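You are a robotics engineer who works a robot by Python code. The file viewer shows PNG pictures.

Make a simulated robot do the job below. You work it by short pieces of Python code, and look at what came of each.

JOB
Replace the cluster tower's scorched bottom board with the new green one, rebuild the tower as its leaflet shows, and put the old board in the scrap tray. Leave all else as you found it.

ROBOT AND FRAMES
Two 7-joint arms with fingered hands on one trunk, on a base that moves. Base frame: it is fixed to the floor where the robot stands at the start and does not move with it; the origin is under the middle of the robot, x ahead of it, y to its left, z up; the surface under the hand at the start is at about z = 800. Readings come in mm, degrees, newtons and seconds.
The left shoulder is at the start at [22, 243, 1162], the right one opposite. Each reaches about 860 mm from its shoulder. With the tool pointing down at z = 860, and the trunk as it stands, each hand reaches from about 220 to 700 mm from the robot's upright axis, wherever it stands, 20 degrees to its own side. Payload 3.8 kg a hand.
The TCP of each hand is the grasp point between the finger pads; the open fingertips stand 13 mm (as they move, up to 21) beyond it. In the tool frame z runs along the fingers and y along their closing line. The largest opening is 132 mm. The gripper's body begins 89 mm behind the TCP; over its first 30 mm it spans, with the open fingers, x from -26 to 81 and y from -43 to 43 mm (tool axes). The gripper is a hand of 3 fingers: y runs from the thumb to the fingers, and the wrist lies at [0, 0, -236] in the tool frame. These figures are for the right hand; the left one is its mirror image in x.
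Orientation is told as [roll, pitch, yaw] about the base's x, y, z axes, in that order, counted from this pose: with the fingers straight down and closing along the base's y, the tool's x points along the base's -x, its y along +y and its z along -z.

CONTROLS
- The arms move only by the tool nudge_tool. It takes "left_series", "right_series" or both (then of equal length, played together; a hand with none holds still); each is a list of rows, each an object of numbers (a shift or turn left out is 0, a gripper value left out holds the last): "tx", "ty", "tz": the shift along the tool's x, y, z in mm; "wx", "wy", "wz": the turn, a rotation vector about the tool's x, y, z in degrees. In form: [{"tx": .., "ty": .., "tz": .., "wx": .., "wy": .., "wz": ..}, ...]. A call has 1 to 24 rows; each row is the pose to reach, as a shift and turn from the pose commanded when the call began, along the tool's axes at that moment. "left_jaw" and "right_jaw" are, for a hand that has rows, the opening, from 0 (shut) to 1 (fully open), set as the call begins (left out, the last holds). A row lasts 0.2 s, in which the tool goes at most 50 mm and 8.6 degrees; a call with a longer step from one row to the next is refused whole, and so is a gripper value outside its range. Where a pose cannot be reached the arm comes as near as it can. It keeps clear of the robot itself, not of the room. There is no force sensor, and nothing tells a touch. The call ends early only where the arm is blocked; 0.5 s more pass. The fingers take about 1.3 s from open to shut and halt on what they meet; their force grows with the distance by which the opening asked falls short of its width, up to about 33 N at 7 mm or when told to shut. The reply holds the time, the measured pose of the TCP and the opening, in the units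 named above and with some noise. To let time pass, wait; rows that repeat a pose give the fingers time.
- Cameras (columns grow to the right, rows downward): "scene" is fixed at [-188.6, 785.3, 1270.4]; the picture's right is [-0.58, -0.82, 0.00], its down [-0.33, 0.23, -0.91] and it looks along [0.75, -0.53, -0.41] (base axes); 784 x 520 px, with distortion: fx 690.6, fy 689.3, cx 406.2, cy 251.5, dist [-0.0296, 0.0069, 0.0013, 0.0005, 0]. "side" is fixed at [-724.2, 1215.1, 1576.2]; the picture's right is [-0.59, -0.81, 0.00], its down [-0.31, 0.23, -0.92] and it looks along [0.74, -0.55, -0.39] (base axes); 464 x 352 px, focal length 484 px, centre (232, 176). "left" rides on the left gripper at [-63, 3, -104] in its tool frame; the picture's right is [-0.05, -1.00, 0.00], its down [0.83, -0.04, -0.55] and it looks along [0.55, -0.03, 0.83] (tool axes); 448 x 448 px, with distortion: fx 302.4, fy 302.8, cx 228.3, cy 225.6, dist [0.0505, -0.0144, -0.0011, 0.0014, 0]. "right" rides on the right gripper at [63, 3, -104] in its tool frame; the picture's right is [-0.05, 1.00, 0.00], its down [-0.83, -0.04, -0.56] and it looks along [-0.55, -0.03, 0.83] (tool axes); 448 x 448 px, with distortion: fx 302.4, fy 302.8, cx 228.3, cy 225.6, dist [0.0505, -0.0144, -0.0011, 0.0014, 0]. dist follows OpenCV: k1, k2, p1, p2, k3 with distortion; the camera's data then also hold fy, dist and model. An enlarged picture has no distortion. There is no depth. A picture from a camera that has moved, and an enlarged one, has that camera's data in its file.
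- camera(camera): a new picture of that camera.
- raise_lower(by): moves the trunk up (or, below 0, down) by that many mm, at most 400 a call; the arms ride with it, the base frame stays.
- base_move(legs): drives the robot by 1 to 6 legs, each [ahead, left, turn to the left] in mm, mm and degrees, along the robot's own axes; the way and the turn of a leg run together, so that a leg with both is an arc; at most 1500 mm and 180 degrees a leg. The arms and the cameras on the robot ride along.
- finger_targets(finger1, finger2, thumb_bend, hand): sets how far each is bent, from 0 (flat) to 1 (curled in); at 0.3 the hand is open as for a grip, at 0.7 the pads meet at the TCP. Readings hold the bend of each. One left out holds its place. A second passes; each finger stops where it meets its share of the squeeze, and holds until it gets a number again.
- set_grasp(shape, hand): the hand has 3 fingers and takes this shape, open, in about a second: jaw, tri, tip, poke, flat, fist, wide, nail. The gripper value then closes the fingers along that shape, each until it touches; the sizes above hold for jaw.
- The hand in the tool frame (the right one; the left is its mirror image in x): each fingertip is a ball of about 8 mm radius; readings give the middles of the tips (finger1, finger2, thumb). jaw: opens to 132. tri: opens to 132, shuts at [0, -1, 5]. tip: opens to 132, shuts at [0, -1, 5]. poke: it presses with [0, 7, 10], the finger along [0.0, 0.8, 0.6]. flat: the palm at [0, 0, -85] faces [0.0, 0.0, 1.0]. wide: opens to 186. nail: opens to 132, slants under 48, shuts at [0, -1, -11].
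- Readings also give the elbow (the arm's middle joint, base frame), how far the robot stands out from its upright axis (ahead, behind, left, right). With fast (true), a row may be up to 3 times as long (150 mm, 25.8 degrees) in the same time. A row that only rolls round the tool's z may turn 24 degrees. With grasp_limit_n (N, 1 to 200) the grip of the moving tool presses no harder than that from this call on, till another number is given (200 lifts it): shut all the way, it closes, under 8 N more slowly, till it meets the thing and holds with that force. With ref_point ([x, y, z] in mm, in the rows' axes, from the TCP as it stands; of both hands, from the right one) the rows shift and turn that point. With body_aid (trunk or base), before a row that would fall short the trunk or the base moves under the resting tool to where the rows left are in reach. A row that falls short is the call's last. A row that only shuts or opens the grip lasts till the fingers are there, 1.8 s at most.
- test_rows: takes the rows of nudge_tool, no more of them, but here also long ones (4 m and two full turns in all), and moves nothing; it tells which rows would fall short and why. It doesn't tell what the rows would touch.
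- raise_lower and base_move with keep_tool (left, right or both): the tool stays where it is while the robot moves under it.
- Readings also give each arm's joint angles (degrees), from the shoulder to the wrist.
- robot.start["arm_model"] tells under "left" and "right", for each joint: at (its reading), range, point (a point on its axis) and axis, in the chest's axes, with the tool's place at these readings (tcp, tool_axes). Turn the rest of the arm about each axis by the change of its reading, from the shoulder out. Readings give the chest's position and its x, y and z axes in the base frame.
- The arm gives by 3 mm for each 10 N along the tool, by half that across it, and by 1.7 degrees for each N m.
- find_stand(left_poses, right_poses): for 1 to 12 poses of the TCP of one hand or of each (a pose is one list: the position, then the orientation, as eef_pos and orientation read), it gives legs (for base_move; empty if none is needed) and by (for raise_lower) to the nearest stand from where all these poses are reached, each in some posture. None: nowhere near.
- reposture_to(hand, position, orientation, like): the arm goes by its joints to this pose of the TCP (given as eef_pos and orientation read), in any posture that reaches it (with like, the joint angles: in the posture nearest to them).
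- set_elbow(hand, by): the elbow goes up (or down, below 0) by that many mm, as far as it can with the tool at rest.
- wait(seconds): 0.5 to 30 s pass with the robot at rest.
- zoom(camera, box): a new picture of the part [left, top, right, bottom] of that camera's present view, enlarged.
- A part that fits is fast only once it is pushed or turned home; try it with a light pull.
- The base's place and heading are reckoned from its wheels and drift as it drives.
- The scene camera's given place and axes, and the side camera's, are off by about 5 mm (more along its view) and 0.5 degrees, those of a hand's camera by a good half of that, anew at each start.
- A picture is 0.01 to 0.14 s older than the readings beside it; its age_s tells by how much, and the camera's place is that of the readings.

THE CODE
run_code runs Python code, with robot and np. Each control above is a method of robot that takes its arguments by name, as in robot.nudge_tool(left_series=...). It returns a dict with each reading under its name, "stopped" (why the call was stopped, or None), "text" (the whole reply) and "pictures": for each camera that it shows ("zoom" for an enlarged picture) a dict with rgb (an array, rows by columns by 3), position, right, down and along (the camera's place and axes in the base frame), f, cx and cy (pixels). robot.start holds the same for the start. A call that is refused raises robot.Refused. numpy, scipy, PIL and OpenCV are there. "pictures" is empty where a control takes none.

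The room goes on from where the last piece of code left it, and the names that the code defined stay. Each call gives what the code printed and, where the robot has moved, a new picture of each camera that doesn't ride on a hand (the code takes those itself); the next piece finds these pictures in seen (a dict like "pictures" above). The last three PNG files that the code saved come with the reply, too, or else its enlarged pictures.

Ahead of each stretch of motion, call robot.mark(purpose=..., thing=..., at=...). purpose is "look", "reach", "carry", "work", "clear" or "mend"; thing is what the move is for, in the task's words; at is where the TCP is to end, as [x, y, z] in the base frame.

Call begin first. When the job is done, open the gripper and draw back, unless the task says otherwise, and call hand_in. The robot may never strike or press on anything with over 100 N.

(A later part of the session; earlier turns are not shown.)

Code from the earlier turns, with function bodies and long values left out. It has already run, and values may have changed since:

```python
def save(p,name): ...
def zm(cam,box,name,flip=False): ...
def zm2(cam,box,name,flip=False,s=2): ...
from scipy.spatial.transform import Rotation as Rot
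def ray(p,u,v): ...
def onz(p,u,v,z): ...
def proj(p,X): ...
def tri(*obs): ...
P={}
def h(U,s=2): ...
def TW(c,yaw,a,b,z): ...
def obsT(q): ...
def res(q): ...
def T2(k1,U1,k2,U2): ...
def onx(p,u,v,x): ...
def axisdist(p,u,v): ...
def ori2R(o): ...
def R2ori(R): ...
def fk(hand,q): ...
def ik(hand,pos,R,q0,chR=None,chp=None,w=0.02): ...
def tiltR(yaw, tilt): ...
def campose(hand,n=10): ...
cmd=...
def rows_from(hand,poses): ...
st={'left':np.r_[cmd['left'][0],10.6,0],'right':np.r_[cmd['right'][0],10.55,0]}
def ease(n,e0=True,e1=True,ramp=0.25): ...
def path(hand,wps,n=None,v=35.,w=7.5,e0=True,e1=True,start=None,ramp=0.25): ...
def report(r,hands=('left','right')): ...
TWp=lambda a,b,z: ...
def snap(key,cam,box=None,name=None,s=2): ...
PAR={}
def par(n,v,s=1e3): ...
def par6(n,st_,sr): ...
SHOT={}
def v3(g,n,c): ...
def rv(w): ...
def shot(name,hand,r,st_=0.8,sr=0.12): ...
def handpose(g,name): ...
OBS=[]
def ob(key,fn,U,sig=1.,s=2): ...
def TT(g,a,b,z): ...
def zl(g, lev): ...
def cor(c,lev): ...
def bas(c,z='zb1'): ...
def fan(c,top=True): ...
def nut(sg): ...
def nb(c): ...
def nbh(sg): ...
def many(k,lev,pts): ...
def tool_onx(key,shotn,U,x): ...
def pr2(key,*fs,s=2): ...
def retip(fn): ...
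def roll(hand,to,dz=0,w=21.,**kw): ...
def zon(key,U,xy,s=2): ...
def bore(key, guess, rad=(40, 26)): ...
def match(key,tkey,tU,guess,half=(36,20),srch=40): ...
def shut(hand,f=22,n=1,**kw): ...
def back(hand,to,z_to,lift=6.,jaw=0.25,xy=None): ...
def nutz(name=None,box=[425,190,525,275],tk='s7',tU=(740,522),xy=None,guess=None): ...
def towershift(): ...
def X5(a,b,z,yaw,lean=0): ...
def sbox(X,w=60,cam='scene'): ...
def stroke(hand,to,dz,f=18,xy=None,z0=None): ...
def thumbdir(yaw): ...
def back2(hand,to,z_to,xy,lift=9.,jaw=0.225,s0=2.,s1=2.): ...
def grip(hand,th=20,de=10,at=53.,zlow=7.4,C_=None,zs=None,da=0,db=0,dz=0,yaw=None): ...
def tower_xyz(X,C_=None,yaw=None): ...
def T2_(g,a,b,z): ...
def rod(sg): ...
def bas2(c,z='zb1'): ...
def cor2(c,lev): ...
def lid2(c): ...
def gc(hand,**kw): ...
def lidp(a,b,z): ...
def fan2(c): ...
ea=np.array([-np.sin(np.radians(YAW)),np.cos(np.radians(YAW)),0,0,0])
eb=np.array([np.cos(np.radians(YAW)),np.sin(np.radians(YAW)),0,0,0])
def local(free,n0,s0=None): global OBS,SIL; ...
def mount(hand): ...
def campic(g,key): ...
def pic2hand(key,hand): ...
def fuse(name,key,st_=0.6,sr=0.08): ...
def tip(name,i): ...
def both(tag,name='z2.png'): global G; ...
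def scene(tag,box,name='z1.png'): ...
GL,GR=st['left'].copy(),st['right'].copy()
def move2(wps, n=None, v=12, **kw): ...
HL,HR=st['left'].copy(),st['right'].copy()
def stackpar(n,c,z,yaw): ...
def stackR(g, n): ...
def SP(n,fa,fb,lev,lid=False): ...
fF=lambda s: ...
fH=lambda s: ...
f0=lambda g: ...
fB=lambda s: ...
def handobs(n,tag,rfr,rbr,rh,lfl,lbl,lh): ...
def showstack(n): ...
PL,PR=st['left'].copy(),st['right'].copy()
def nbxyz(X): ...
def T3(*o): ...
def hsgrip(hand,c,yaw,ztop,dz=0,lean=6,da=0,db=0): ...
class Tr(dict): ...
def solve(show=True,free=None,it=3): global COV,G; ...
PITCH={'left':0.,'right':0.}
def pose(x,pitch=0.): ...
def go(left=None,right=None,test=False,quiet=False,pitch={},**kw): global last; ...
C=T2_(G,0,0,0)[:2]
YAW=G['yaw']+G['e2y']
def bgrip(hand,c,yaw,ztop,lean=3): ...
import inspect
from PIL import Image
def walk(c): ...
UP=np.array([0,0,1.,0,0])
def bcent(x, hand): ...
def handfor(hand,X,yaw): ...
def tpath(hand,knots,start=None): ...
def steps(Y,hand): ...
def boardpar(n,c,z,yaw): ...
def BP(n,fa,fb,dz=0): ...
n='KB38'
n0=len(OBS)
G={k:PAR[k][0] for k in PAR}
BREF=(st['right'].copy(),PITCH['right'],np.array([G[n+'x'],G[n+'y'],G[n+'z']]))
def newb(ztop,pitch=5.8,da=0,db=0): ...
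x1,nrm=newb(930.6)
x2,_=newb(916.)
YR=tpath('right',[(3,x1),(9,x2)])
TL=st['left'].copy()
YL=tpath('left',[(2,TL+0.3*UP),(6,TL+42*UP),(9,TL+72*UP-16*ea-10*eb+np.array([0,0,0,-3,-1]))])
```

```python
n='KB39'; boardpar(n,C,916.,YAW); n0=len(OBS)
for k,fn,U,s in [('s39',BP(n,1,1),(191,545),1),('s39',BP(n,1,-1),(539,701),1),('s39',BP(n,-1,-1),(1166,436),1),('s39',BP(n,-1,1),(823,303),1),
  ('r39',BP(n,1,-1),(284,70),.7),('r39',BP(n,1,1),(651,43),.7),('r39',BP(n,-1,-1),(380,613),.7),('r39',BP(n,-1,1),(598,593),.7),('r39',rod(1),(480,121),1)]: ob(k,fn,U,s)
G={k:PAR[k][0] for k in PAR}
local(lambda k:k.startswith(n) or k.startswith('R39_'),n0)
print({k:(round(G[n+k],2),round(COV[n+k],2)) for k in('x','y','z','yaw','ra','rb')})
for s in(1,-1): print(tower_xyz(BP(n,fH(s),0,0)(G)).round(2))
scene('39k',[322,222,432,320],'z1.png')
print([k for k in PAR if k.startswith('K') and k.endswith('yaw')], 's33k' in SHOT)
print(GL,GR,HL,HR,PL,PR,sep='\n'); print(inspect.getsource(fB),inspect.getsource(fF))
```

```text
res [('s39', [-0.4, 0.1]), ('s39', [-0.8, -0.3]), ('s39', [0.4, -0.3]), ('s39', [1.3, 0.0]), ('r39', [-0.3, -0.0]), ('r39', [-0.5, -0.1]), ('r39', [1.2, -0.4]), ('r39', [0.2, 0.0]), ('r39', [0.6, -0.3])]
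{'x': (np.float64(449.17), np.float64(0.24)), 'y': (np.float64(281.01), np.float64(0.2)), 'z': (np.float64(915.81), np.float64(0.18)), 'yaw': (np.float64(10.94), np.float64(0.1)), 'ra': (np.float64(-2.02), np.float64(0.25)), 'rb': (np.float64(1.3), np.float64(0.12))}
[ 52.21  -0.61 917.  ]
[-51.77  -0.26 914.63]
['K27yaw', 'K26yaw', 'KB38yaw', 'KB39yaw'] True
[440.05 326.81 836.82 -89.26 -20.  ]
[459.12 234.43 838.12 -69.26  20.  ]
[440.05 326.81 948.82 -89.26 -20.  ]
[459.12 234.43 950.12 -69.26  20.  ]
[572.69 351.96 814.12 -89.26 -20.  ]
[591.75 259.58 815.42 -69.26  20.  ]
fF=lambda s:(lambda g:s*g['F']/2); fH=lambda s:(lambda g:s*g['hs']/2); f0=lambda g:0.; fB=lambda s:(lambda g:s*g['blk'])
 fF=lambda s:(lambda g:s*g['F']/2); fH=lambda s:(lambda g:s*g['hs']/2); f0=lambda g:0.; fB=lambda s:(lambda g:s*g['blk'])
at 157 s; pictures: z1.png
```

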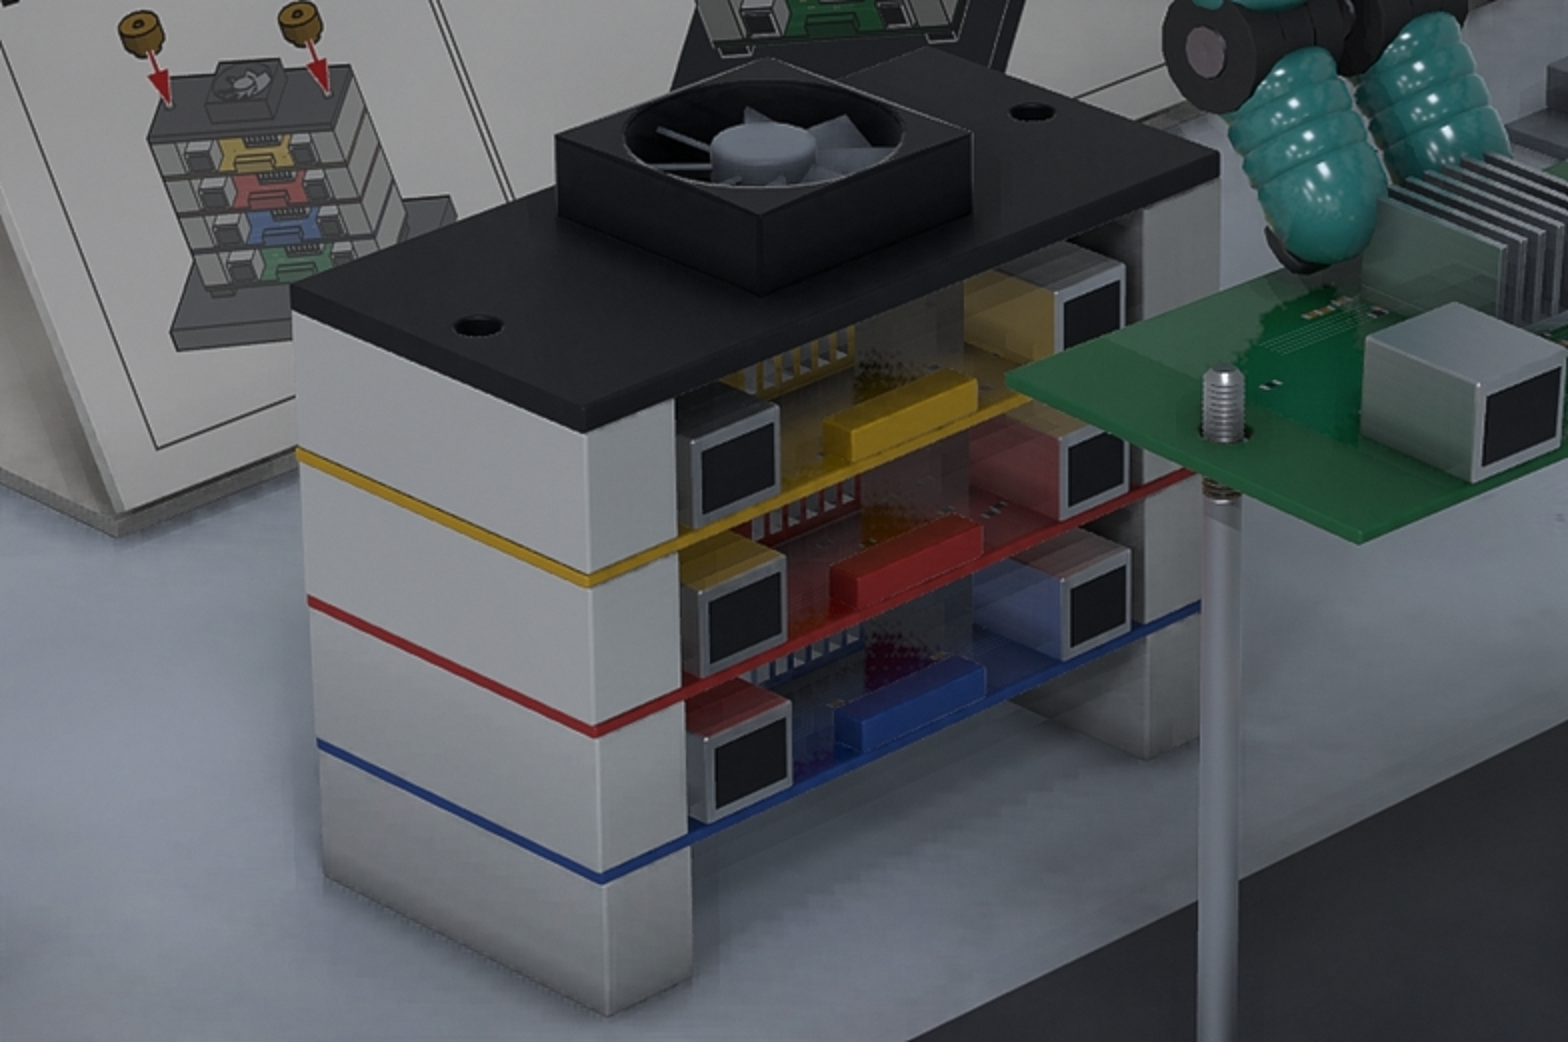

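```python
n='K39'; stackpar(n,TW(C,YAW,0.5,134.5,0),800.,11.); PAR[n+'z'][2]=0.3; PAR[n+'ra'][2]=0.1; PAR[n+'rb'][2]=0.1; n0=len(OBS)
for fn,U,s in [(SP(n,1,1,'0t'),(324,873),2),(SP(n,1,-1,'0t'),(607,1015),2),(SP(n,fB(-1),-1,'0t'),(1146,759),2),(SP(n,1,1,'1t'),(317,738),2),(SP(n,1,-1,'1t'),(603,873),2),
   (SP(n,1,1,'2t'),(308,595),2),(SP(n,1,-1,'2t'),(597,725),2),(SP(n,1,1,'3t'),(297,447),2.5),(SP(n,1,-1,'3t'),(591,577),2.5),(SP(n,-1,-1,'3t'),(1217,311),2.5),
   (SP(n,1,1,'lid1',1),(291,283),1),(SP(n,1,-1,'lid1',1),(583,408),1),(SP(n,-1,-1,'lid1',1),(1220,153),1),(SP(n,fH(1),f0,'lid1',1),(478,325),1),(SP(n,fH(-1),f0,'lid1',1),(1032,112),1)]: ob('s33k',fn,U,s)
G={k:PAR[k][0] for k in PAR}
local(lambda k:k.startswith(n),n0); 
print({k:(round(G[n+k],2),round(COV.get(n+k,0),2)) for k in('x','y','z','yaw','ra','rb','la','lb','ly')})
for lev,lid in(('0t',0),('lid1',1)): print(lev,[tower_xyz(SP(n,fH(s),f0,lev,lid)(G)).round(2).tolist() for s in(1,-1)])
CS=np.array([G[n+'x'],G[n+'y']]); SK=dict(C_=CS,zs=G[n+'z'],yaw=G[n+'yaw'],zlow=10.6)
print(gc('left',**SK),gc('right',**SK),gc('left',da=42,dz=12,**SK))
xs,_=newb(822.5,db=0.4)
YR=tpath('right',[(12,xs+7*UP),(16,xs)])
PGL=gc('left',da=42,dz=12,**SK)
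YL=tpath('left',[(7,np.r_[PGL[:2],888,-82,-13]+22*ea+6*eb),(12,PGL+22*UP),(16,PGL)])
print(np.c_[tower_xyz(YL[:,:3]),YL[:,3:],tower_xyz(YR[:,:3])].round(0)); print(steps(YL,'left'),steps(YR,'right'))
r=go(left=YL,right=YR,test=True,pitch={'left':(0,0,0.6)})
```

```text
res [('s33k', [-2.5, 6.2]), ('s33k', [-1.6, 5.0]), ('s33k', [-2.5, 3.0]), ('s33k', [-2.0, -0.9]), ('s33k', [-1.7, 0.8]), ('s33k', [0.4, -2.5]), ('s33k', [0.1, -0.1]), ('s33k', [4.8, -1.7]), ('s33k', [1.8, -3.7]), ('s33k', [4.1, -3.8]), ('s33k', [-0.7, -0.2]), ('s33k', [-0.1, -1.7]), ('s33k', [0.2, -1.7]), ('s33k', [1.0, 1.0]), ('s33k', [0.4, 0.7])]
{'x': (np.float64(582.09), np.float64(0.62)), 'y': (np.float64(305.27), np.float64(0.41)), 'z': (np.float64(799.88), np.float64(0.29)), 'yaw': (np.float64(11.52), np.float64(0.26)), 'ra': (np.float64(-0.01), np.float64(0.09)), 'rb': (np.float64(-0.05), np.float64(0.08)), 'la': (np.float64(0.68), np.float64(0.34)), 'lb': (np.float64(-0.05), np.float64(0.38)), 'ly': (np.float64(-0.18), np.float64(0.28))}
0t [[51.22, 133.99, 799.83], [-52.78, 135.36, 799.92]]
lid1 [[51.97, 134.07, 889.52], [-52.03, 135.11, 889.6]]
[573.04 352.08 817.9  -88.48 -20.  ] [590.96 259.37 818.2  -68.48  20.  ] [564.66 393.23 829.9  -88.48 -20.  ]
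[[208. 205. 893. -70.  -4.   2.  -7. 927.]
 [195. 195. 892. -71.  -5.   2.  -7. 923.]
 [178. 183. 892. -73.  -7.   2.  -7. 917.]
 [157. 169. 891. -75.  -8.   2.  -7. 909.]
 [138. 155. 890. -78. -10.   2.  -7. 899.]
 [121. 145. 889. -80. -12.   2.  -7. 889.]
 [111. 140. 888. -82. -13.   2.  -7. 879.]
 [104. 138. 884. -84. -15.   2.  -7. 869.]
 [ 98. 136. 877. -85. -16.   2.  -7. 860.]
 [ 93. 135. 868. -87. -18.   2.  -7. 852.]
 [ 90. 134. 859. -88. -19.   2.  -7. 846.]
 [ 89. 134. 852. -88. -20.   2.  -7. 842.]
 [ 89. 134. 845. -88. -20.   2.  -7. 840.]
 [ 89. 134. 838. -88. -20.   2.  -7. 838.]
 [ 89. 134. 832. -88. -20.   2.  -7. 836.]
 [ 89. 134. 830. -88. -20.   2.  -7. 835.]]
([6.0, 16.0, 22.0, 24.0, 24.0, 19.0, 12.0, 8.0, 9.0, 10.0, 10.0, 8.0, 7.0, 7.0, 6.0, 2.0], np.float64(3.0)) ([2.0, 4.0, 6.0, 8.0, 9.0, 10.0, 10.0, 10.0, 9.0, 8.0, 6.0, 4.0, 3.0, 2.0, 2.0, 1.0], np.float64(0.0))
16 rows: every row is in reach
left fingertips at the last pose, as now bent (base frame): [[601.0, 381.0, 829.0], [600.0, 404.0, 821.0], [527.0, 391.0, 826.0]]
right fingertips at the last pose, as now bent (base frame): [[469.0, 297.0, 834.0], [473.0, 274.0, 833.0], [414.0, 274.0, 828.0]]
at 157 s; pictures: scene, side
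```

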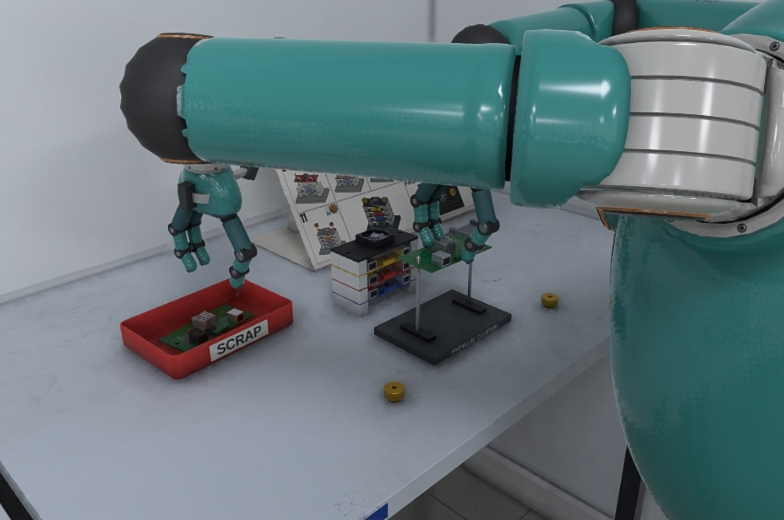

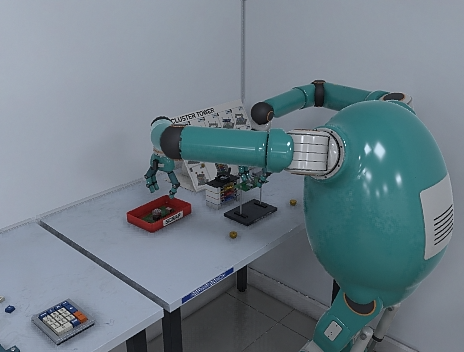

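```python
robot.mark(purpose='carry',thing='new green board down to the bottom of the tower',at=xs[:3].tolist())
go(left=YL,right=YR,left_jaw=0.57,pitch={'left':(0,0,0.6)})
both('40'); scene('40',[360,250,520,366]); print(towershift())
```

```text
left cmd [564.7 393.2 829.9 -88.5 -20. ] err [ 0.9  0.4 -1.1] [ 0.1  0.1 -0.1] w 74.0 q [82, 46, -75, 75, -80, 67, -148] tips [[-11.9, 45.4, 5.5], [11.9, 45.4, 5.2], [-0.4, -44.9, 3.7]]
right cmd [442.4 281.1 835.3 -78.8   3. ] err [ 2.5 -1.6  0.1] [-0.   0.  -0.2] w 41.8 q [90, 33, -82, 106, 73, -78, 93] tips [[11.6, 28.8, 5.0], [-12.3, 29.6, 4.9], [0.6, -29.4, 3.2]]
t 160.3 stopped None
[[1, -1], [0, 0], [2, 1], [-25, 6]]
at 160 s; pictures: scene, side, z2.png, z1.png
```

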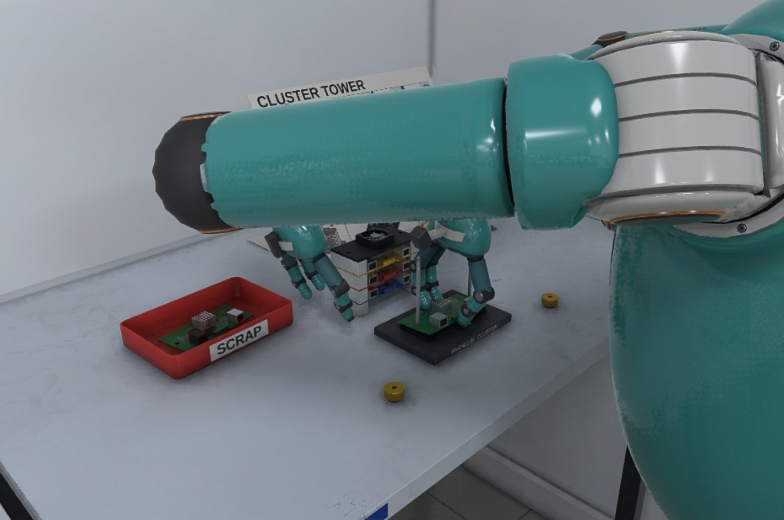

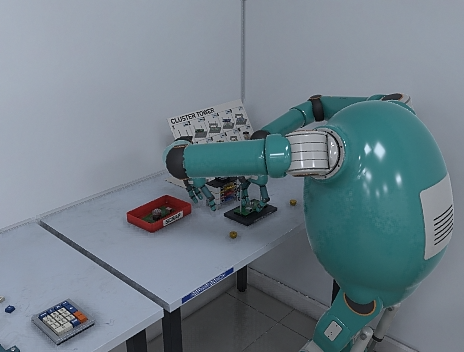

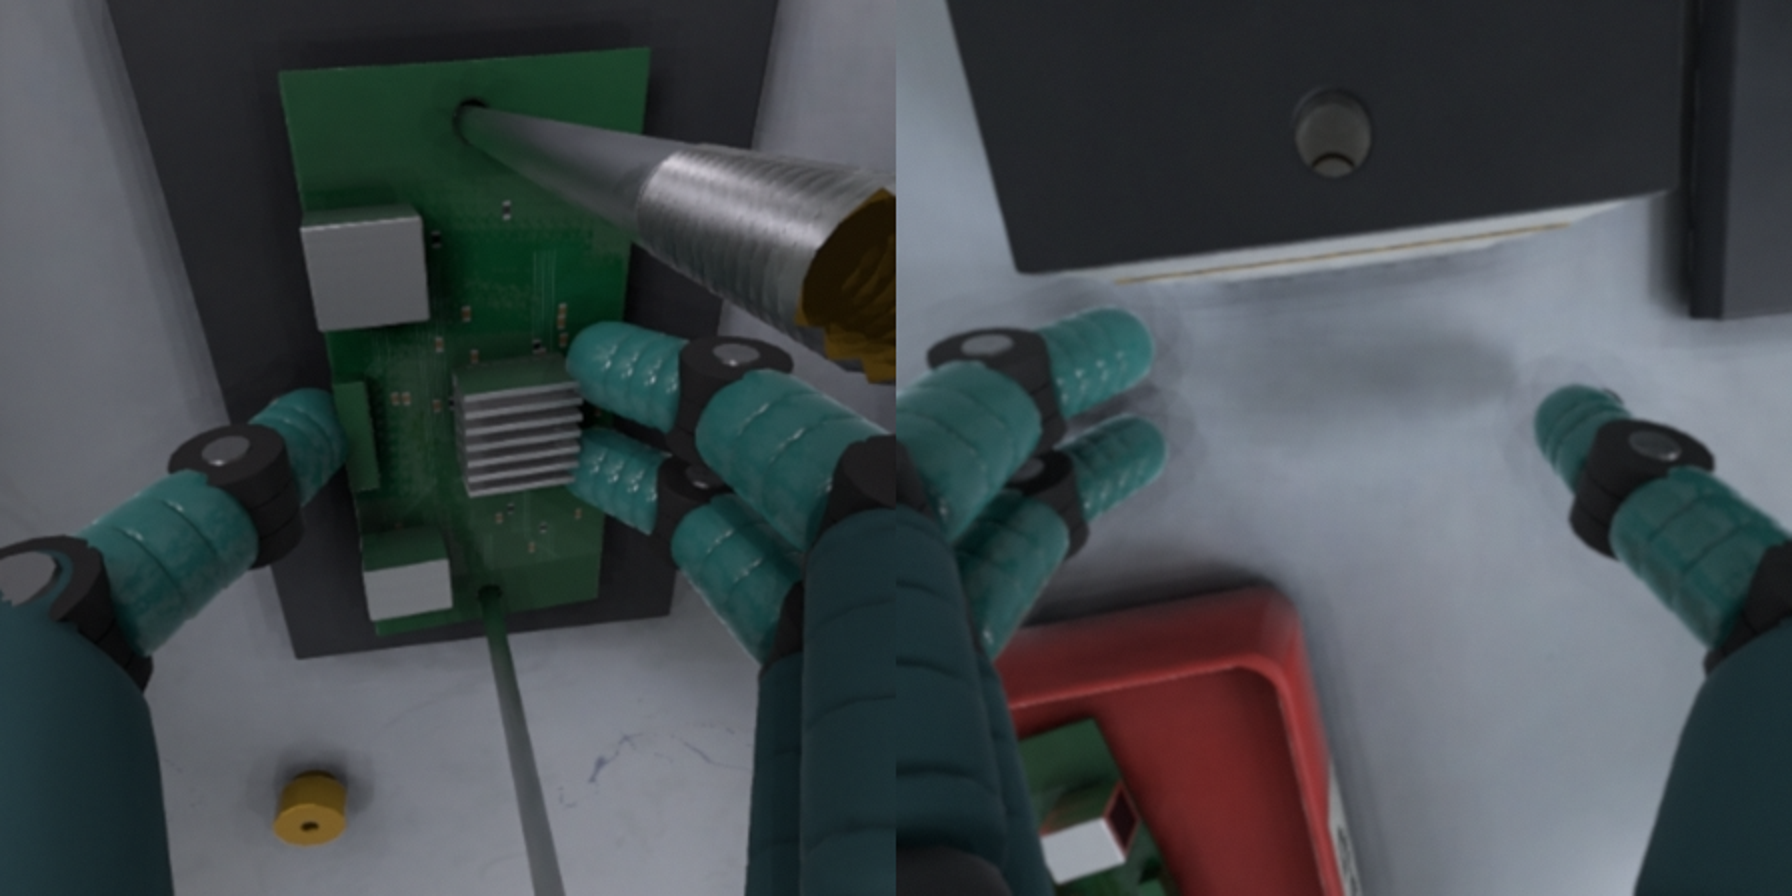

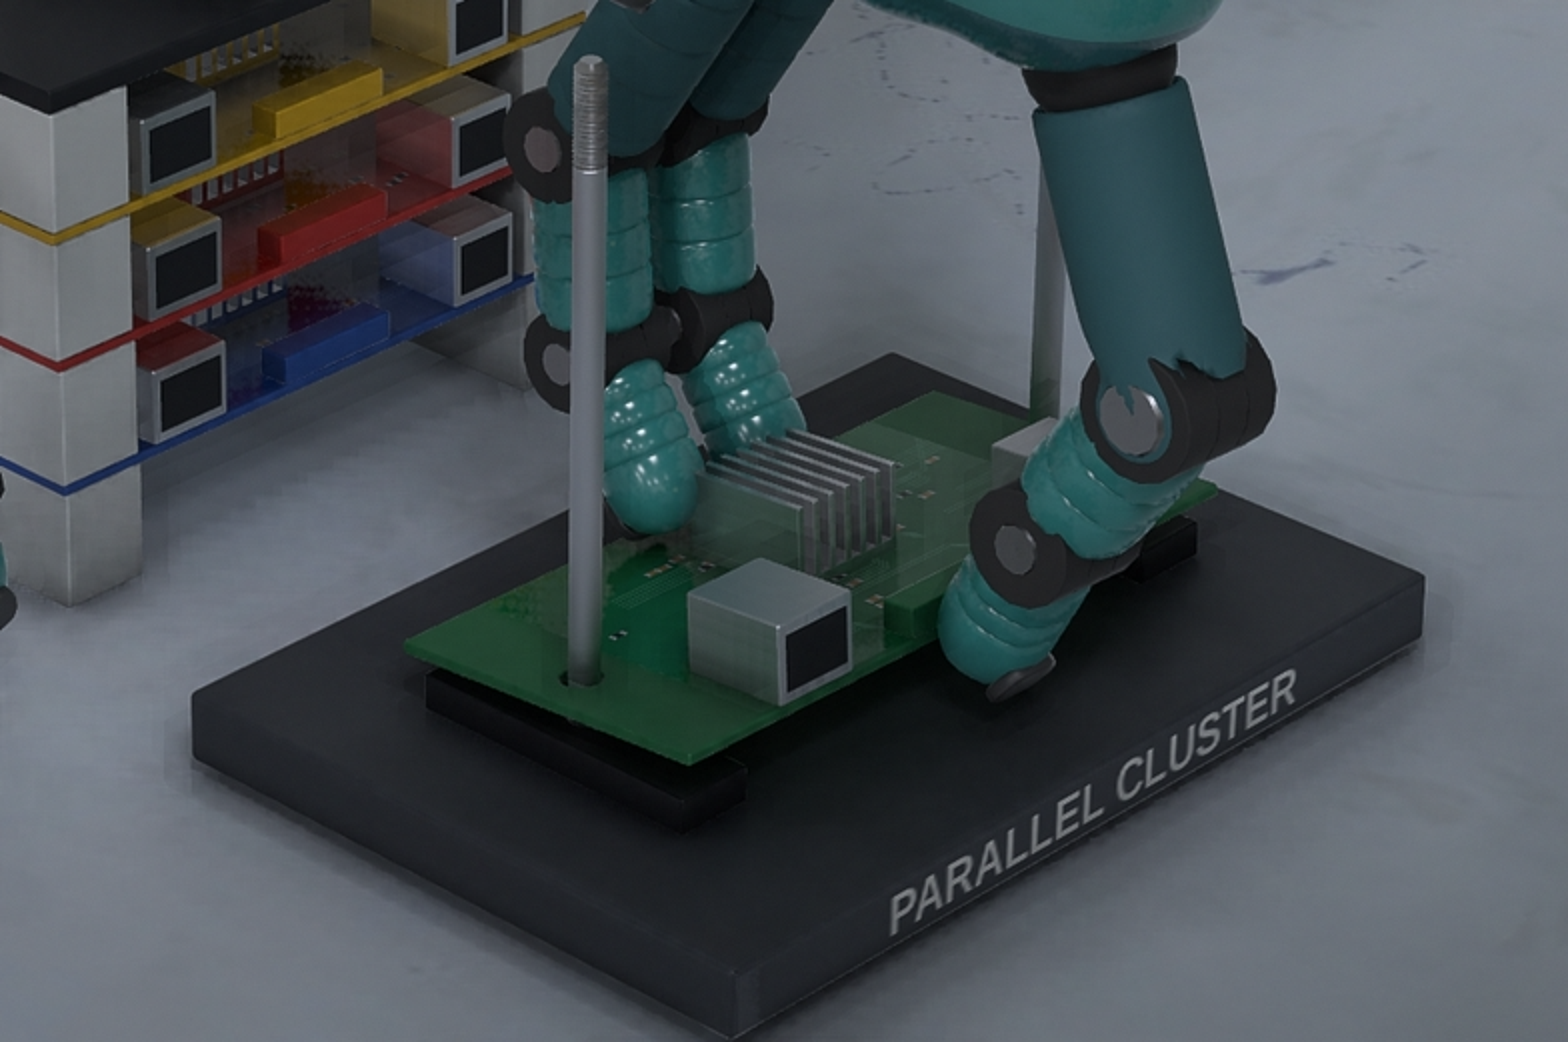

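```python
n='KB40'; boardpar(n,C,824.,YAW); PAR[n+'ra'][2]=5; n0=len(OBS)
for k,fn,U,s in [('s40',BP(n,1,1),(403,643),1),('s40',BP(n,1,-1),(691,757),1),('s40',BP(n,-1,-1),(1217,487),1.5),('s40',BP(n,-1,1),(934,391),1),
  ('r40',BP(n,1,-1),(279,72),.7),('r40',BP(n,1,1),(651,47),.7),('r40',BP(n,-1,-1),(377,635),.7),('r40',BP(n,-1,1),(597,598),.7),('r40',bas2('fr'),(297,659),1),('r40',bas2('br'),(669,614),1)]: ob(k,fn,U,s)
G={k:PAR[k][0] for k in PAR}
local(lambda k:k.startswith(n) or k.startswith('R40_'),n0)
print({k:(round(G[n+k],2),round(COV[n+k],2)) for k in('x','y','z','yaw','ra','rb')})
for c in [(1,1),(1,-1),(-1,1),(-1,-1)]: print(tower_xyz(BP(n,*c)(G)).round(2))
print(pr2('l40',SP('K39',1,1,'lid1',1),SP('K39',1,-1,'lid1',1),SP('K39',fH(1),f0,'lid1',1),bas2('bl')))
```

```text
res [('s40', [1.1, -1.1]), ('s40', [-1.6, 0.2]), ('s40', [0.1, -0.8]), ('s40', [0.0, -0.4]), ('r40', [-0.1, -0.6]), ('r40', [-1.0, 0.5]), ('r40', [1.4, -0.4]), ('r40', [-0.6, -0.1]), ('r40', [-1.0, -0.3]), ('r40', [-0.4, 0.8])]
{'x': (np.float64(450.04), np.float64(0.34)), 'y': (np.float64(280.95), np.float64(0.3)), 'z': (np.float64(825.75), np.float64(0.28)), 'yaw': (np.float64(10.59), np.float64(0.11)), 'ra': (np.float64(4.02), np.float64(0.31)), 'rb': (np.float64(0.8), np.float64(0.16))}
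[ 59.81  29.27 824.57]
[ 59.95 -28.02 828.59]
[-59.94  28.85 822.9 ]
[-59.8  -28.44 826.93]
[[106.0, 268.0], [771.0, 183.0], [424.0, 127.0], [824.0, 320.0]]
at 160 s; pictures: none, as the robot has not moved
```

```python
x=st['right']-1.9*UP
go(right=[st['right']-1.1*UP,x],pitch={'right':(8.2,0,1)},quiet=True)
PGR=gc('right',da=42,dz=12,**SK)
robot.mark(purpose='clear',thing='new green board; on to the right end of the stack',at=PGR[:3].tolist())
YR=tpath('right',[(2,x+0.5*UP),(5,x+36*UP+2*eb),(8,X5(-48,-3,890,-77,7)),(11,X5(-103,25,888,-74,12)),(14,X5(-110,100,872,-71,17)),(17,PGR+17*UP-5*ea-3*eb),(20,PGR)])
print(np.c_[tower_xyz(YR[:,:3]),YR[:,3:]].round(0)); print(steps(YR,'right'))
r=go(right=YR,test=True,pitch={'right':(0,0.15,0.6)})
if 'every row is in reach' in r['text']:
    go(right=YR,right_jaw=0.50,pitch={'right':(0,0.15,0.6)})
both('41'); scene('41',[300,215,520,366]); print(towershift())
```

```text
[[   2.   -7.  834.  -79.    3.]
 [   2.   -7.  834.  -79.    3.]
 [   2.   -7.  841.  -79.    3.]
 [   2.   -6.  856.  -79.    3.]
 [   2.   -5.  869.  -79.    3.]
 [  -8.   -5.  879.  -79.    4.]
 [ -28.   -4.  887.  -78.    5.]
 [ -48.   -3.  890.  -77.    7.]
 [ -69.    2.  890.  -76.    9.]
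 [ -91.   11.  889.  -75.   10.]
 [-103.   25.  888.  -74.   12.]
 [-106.   49.  885.  -73.   14.]
 [-109.   78.  879.  -72.   16.]
 [-110.  100.  872.  -71.   17.]
 [-106.  114.  864.  -70.   18.]
 [ -99.  126.  855.  -69.   20.]
 [ -95.  132.  847.  -68.   20.]
 [ -92.  134.  840.  -68.   20.]
 [ -90.  135.  833.  -68.   20.]
 [ -90.  135.  830.  -68.   20.]]
([0.0, 0.0, 7.0, 15.0, 13.0, 13.0, 22.0, 21.0, 22.0, 24.0, 18.0, 24.0, 30.0, 23.0, 17.0, 16.0, 11.0, 8.0, 7.0, 3.0], np.float64(2.0))
20 rows: every row is in reach
right fingertips at the last pose, as now bent (base frame): [[622.0, 239.0, 830.0], [631.0, 218.0, 822.0], [572.0, 207.0, 827.0]]
right cmd [599.4 218.2 830.2 -68.5  20. ] err [ 0.1 -3.1 -0.2] [ 0.  -0.1 -0.2] w 66.0 q [81, 42, -71, 73, 97, -70, 32] tips [[11.6, 40.9, 4.4], [-11.4, 40.3, 5.4], [0.6, -43.5, 4.0]]
t 166.4 stopped None
[[1, -1], [0, 0], [2, 1], [-25, 6]]
at 166 s; pictures: scene, side, z2.png, z1.png
```

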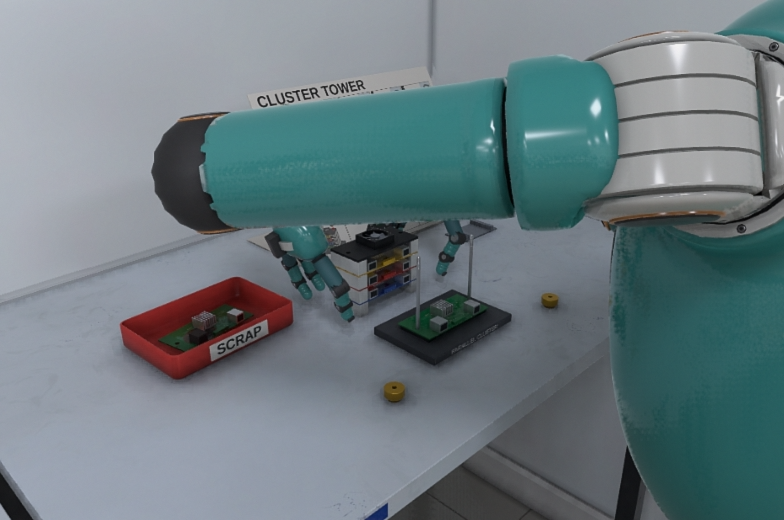

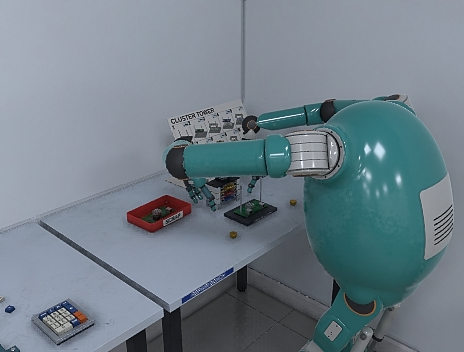

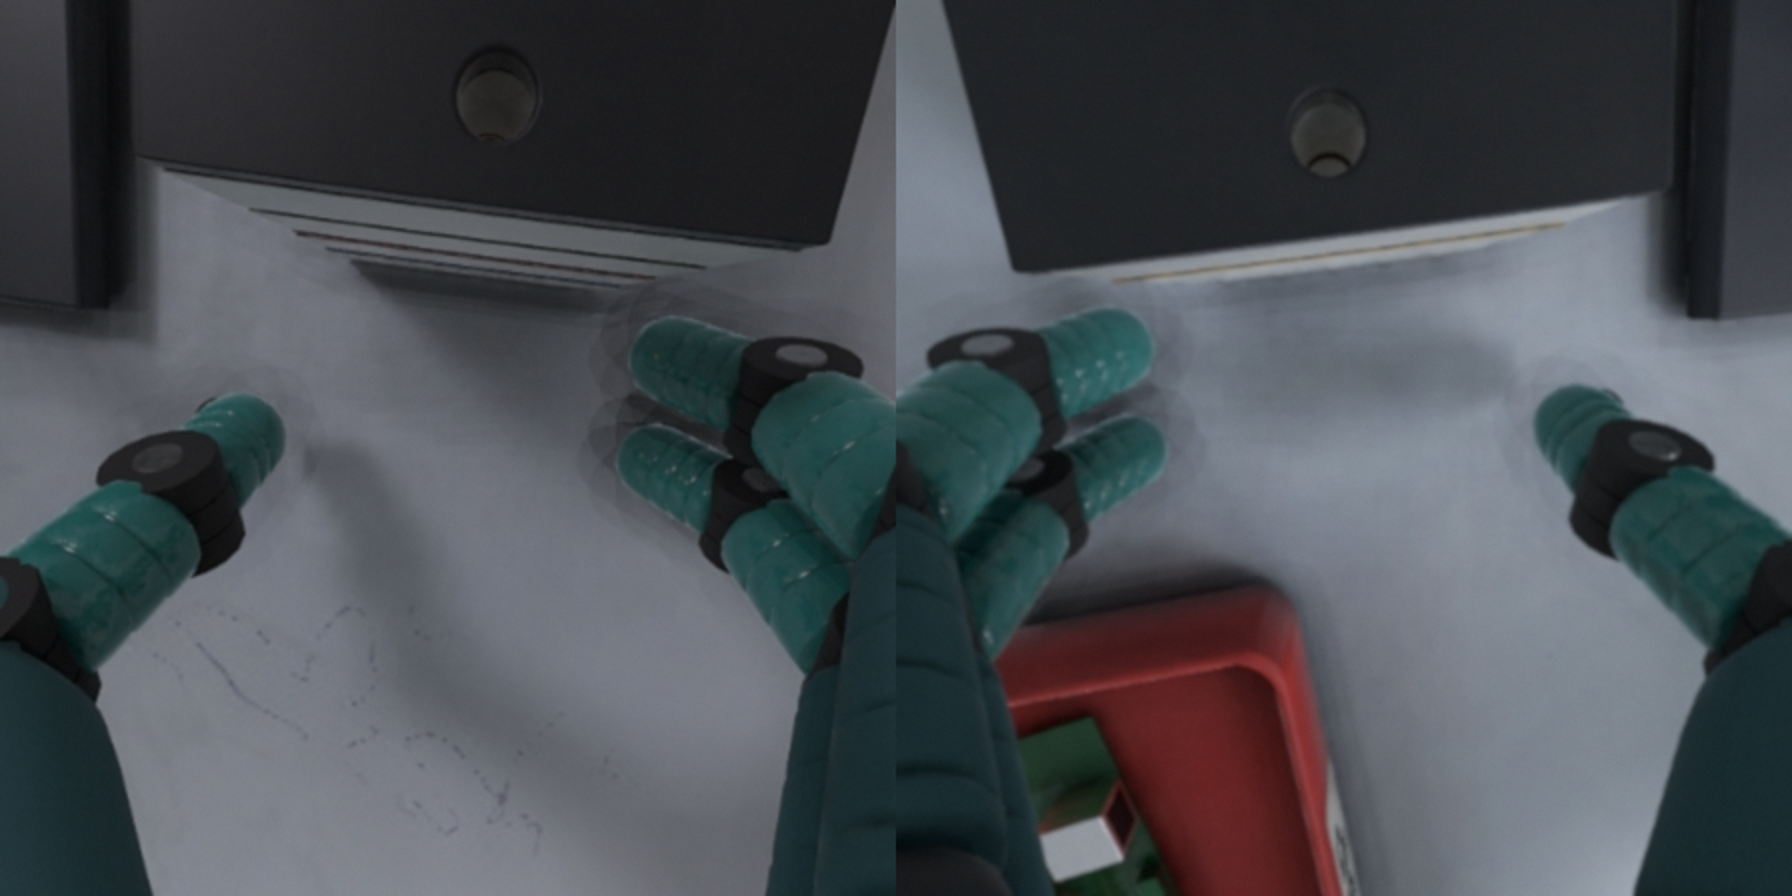

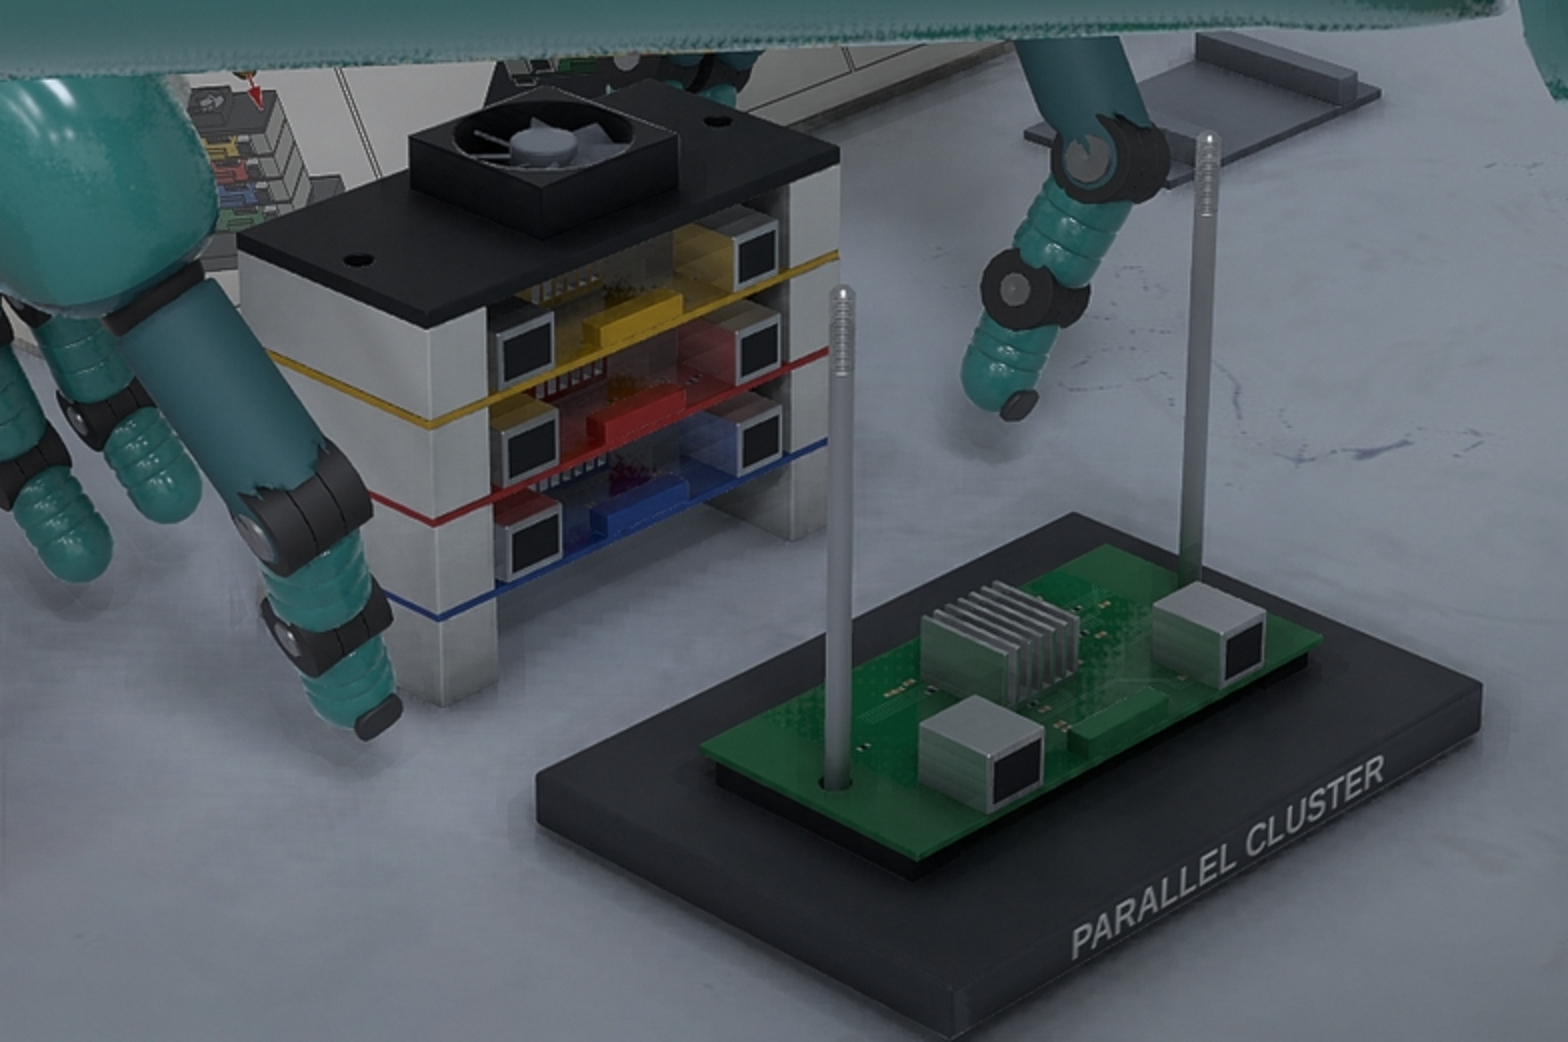

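```python
n='K39'; n0=len(OBS)
handobs(n,'41',(135,154),(830,241),(497,96),(1668,188),(1013,270),(1328,133))
ob('r41',SP(n,-1,-1,'1t'),(325,247),1.5); ob('r41',SP(n,-1,-1,'0t'),(352,262),2); ob('r41',bas2('br'),(78,306),2); ob('l41',bas2('bl'),(1719-896,319),2)
ob('s41',rod(1),(842,289),1); ob('s41',rod(-1),(1208,134),1)
for fn,U in [(SP(n,1,-1,'0t'),(443,705)),(SP(n,1,-1,'1t'),(440,613)),(SP(n,-1,-1,'lid1',1),(839,146)),(SP(n,1,1,'lid1',1),(237,234))]: ob('s41',fn,U,1.5)
G={k:PAR[k][0] for k in PAR}
solve()
print({k:(round(G[n+k],2),round(COV.get(n+k,0),2)) for k in('x','y','z','yaw','ra','rb','la','lb','ly')})
for lev,lid in(('0t',0),('lid1',1)): print(lev,[tower_xyz(SP(n,fH(s),f0,lev,lid)(G)).round(2).tolist() for s in(1,-1)])
for hd,sh in(('left','L41'),('right','R41')):
    p,R=handpose(G,sh); print(hd,'actual-cmd',(p-cmd[hd][0]).round(2),np.degrees(Rot.from_matrix(R@cmd[hd][1].T).as_rotvec()).round(2),[tower_xyz(tip(sh,i)(G)).round(1).tolist() for i in range(3)])
for nm,U in [('bl',(700,746)),('fl',(920,853)),('fr',(1323,636)),('br',(1108,544))]: print(nm,tower_xyz(onz(campic(G,'s41'),*h(U),821.93)).round(1))
```

```text
rms 0.52
 out 41 s_nb [319.5 590.5] [-0.15 -2.1 ]
 out 47 s_nb [589.5 656.5] [-2.56  0.51]
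 out 156 s22 [1093.5  555.5] [-2.04 -0.84]
{'cx': 450.02, 'cy': 280.69, 'yaw': 10.98, 'L': 119.69, 'W': 57.44, 'BL': 158.6, 'BW': 108.72, 'zb1': 813.56, 'zb0': 802.73, 'zg0': 820.3, 'tb': 1.67, 'pitch': 21.91, 'tl': 3.67, 'hs': 103.96, 'znut': 926.94, 'F': 39.88, 'zf': 923.77, 'nx': 703.73, 'ny': 23.95, 'nyaw': 10.93, 'nz': 812.89, 'rf': 7.58, 'rt': 8.73, 'e2a': 0.12, 'e2b': -0.36, 'e2y': -0.22, 'zr': 925.23, 'lida': -0.68, 'lidb': -0.13, 'lidy': 0.34, 'blk': 44.7}
scene [ -3.01   0.91 -11.08] [ 0.37 -0.33 -0.29]
right [-0.14 -2.21  5.3 ] [-0.04  0.01  0.26]
left [ 0.08 -0.11  3.37] [ 0.04  0.25 -0.14]
{'x': (np.float64(581.87), np.float64(0.4)), 'y': (np.float64(305.31), np.float64(0.33)), 'z': (np.float64(800.12), np.float64(0.22)), 'yaw': (np.float64(11.57), np.float64(0.22)), 'ra': (np.float64(-0.01), np.float64(0.09)), 'rb': (np.float64(-0.05), np.float64(0.08)), 'la': (np.float64(1.08), np.float64(0.28)), 'lb': (np.float64(-0.41), np.float64(0.28)), 'ly': (np.float64(-0.2), np.float64(0.22))}
0t [[51.28, 133.74, 800.08], [-52.67, 135.2, 800.16]]
lid1 [[52.42, 133.49, 889.71], [-51.53, 134.59, 889.8]]
left actual-cmd [0.49 0.97 0.23] [ 0.1  -0.03 -0.04] [[69.7, 177.4, 829.6], [91.9, 181.0, 821.5], [95.7, 90.1, 826.3]]
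right actual-cmd [ 1.11 -2.64 -0.07] [ 0.08 -0.12 -0.13] [[-72.1, 173.8, 829.7], [-94.3, 177.4, 821.5], [-99.0, 93.0, 826.3]]
bl [ 59.6  29.1 821.9]
fl [ 59.3 -28.1 821.9]
fr [-60.1 -28.5 821.9]
br [-60.7  28.8 821.9]
at 166 s; pictures: none, as the robot has not moved
```

```python
snap('r41a','right',[55,50,215,210]); snap('r41b','right',[275,50,435,210]); snap('l41a','left',[45,55,205,215]); snap('l41b','left',[245,55,405,215])
for k in('r41a','r41b'): SHOT[k]=('right','R41')
for k in('l41a','l41b'): SHOT[k]=('left','L41')
def bright(im,g=0.6): return (255*(im/255.)**g).astype(np.uint8)
from PIL import ImageDraw
def pairimg(k1,k2,name,marks=None):
    im=Image.fromarray(bright(np.hstack([P[k1]['rgb'],P[k2]['rgb']]))).resize((1792,896),Image.BICUBIC)
    if marks:
        d=ImageDraw.Draw(im)
        for i,k in enumerate((k1,k2)):
            for f,c in marks:
                u,v=pr2(k,f)[0]
                if 0<u<896: d.ellipse([u+896*i-2,v-2,u+896*i+2,v+2],fill=c)
    im.save(name)
mk=lambda s:[(SP('K39',s,b,lev,lev.startswith('lid')),c) for b in(1,-1) for lev,c in(('0t','white'),('1t','cyan'),('2t','magenta'),('3t','yellow'),('lid0','lime'),('lid1','lime'))]
pairimg('r41a','r41b','z1.png',mk(-1)); pairimg('l41a','l41b','z2.png',mk(1))
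```

```text
at 166 s; pictures: z1.png, z2.png
```

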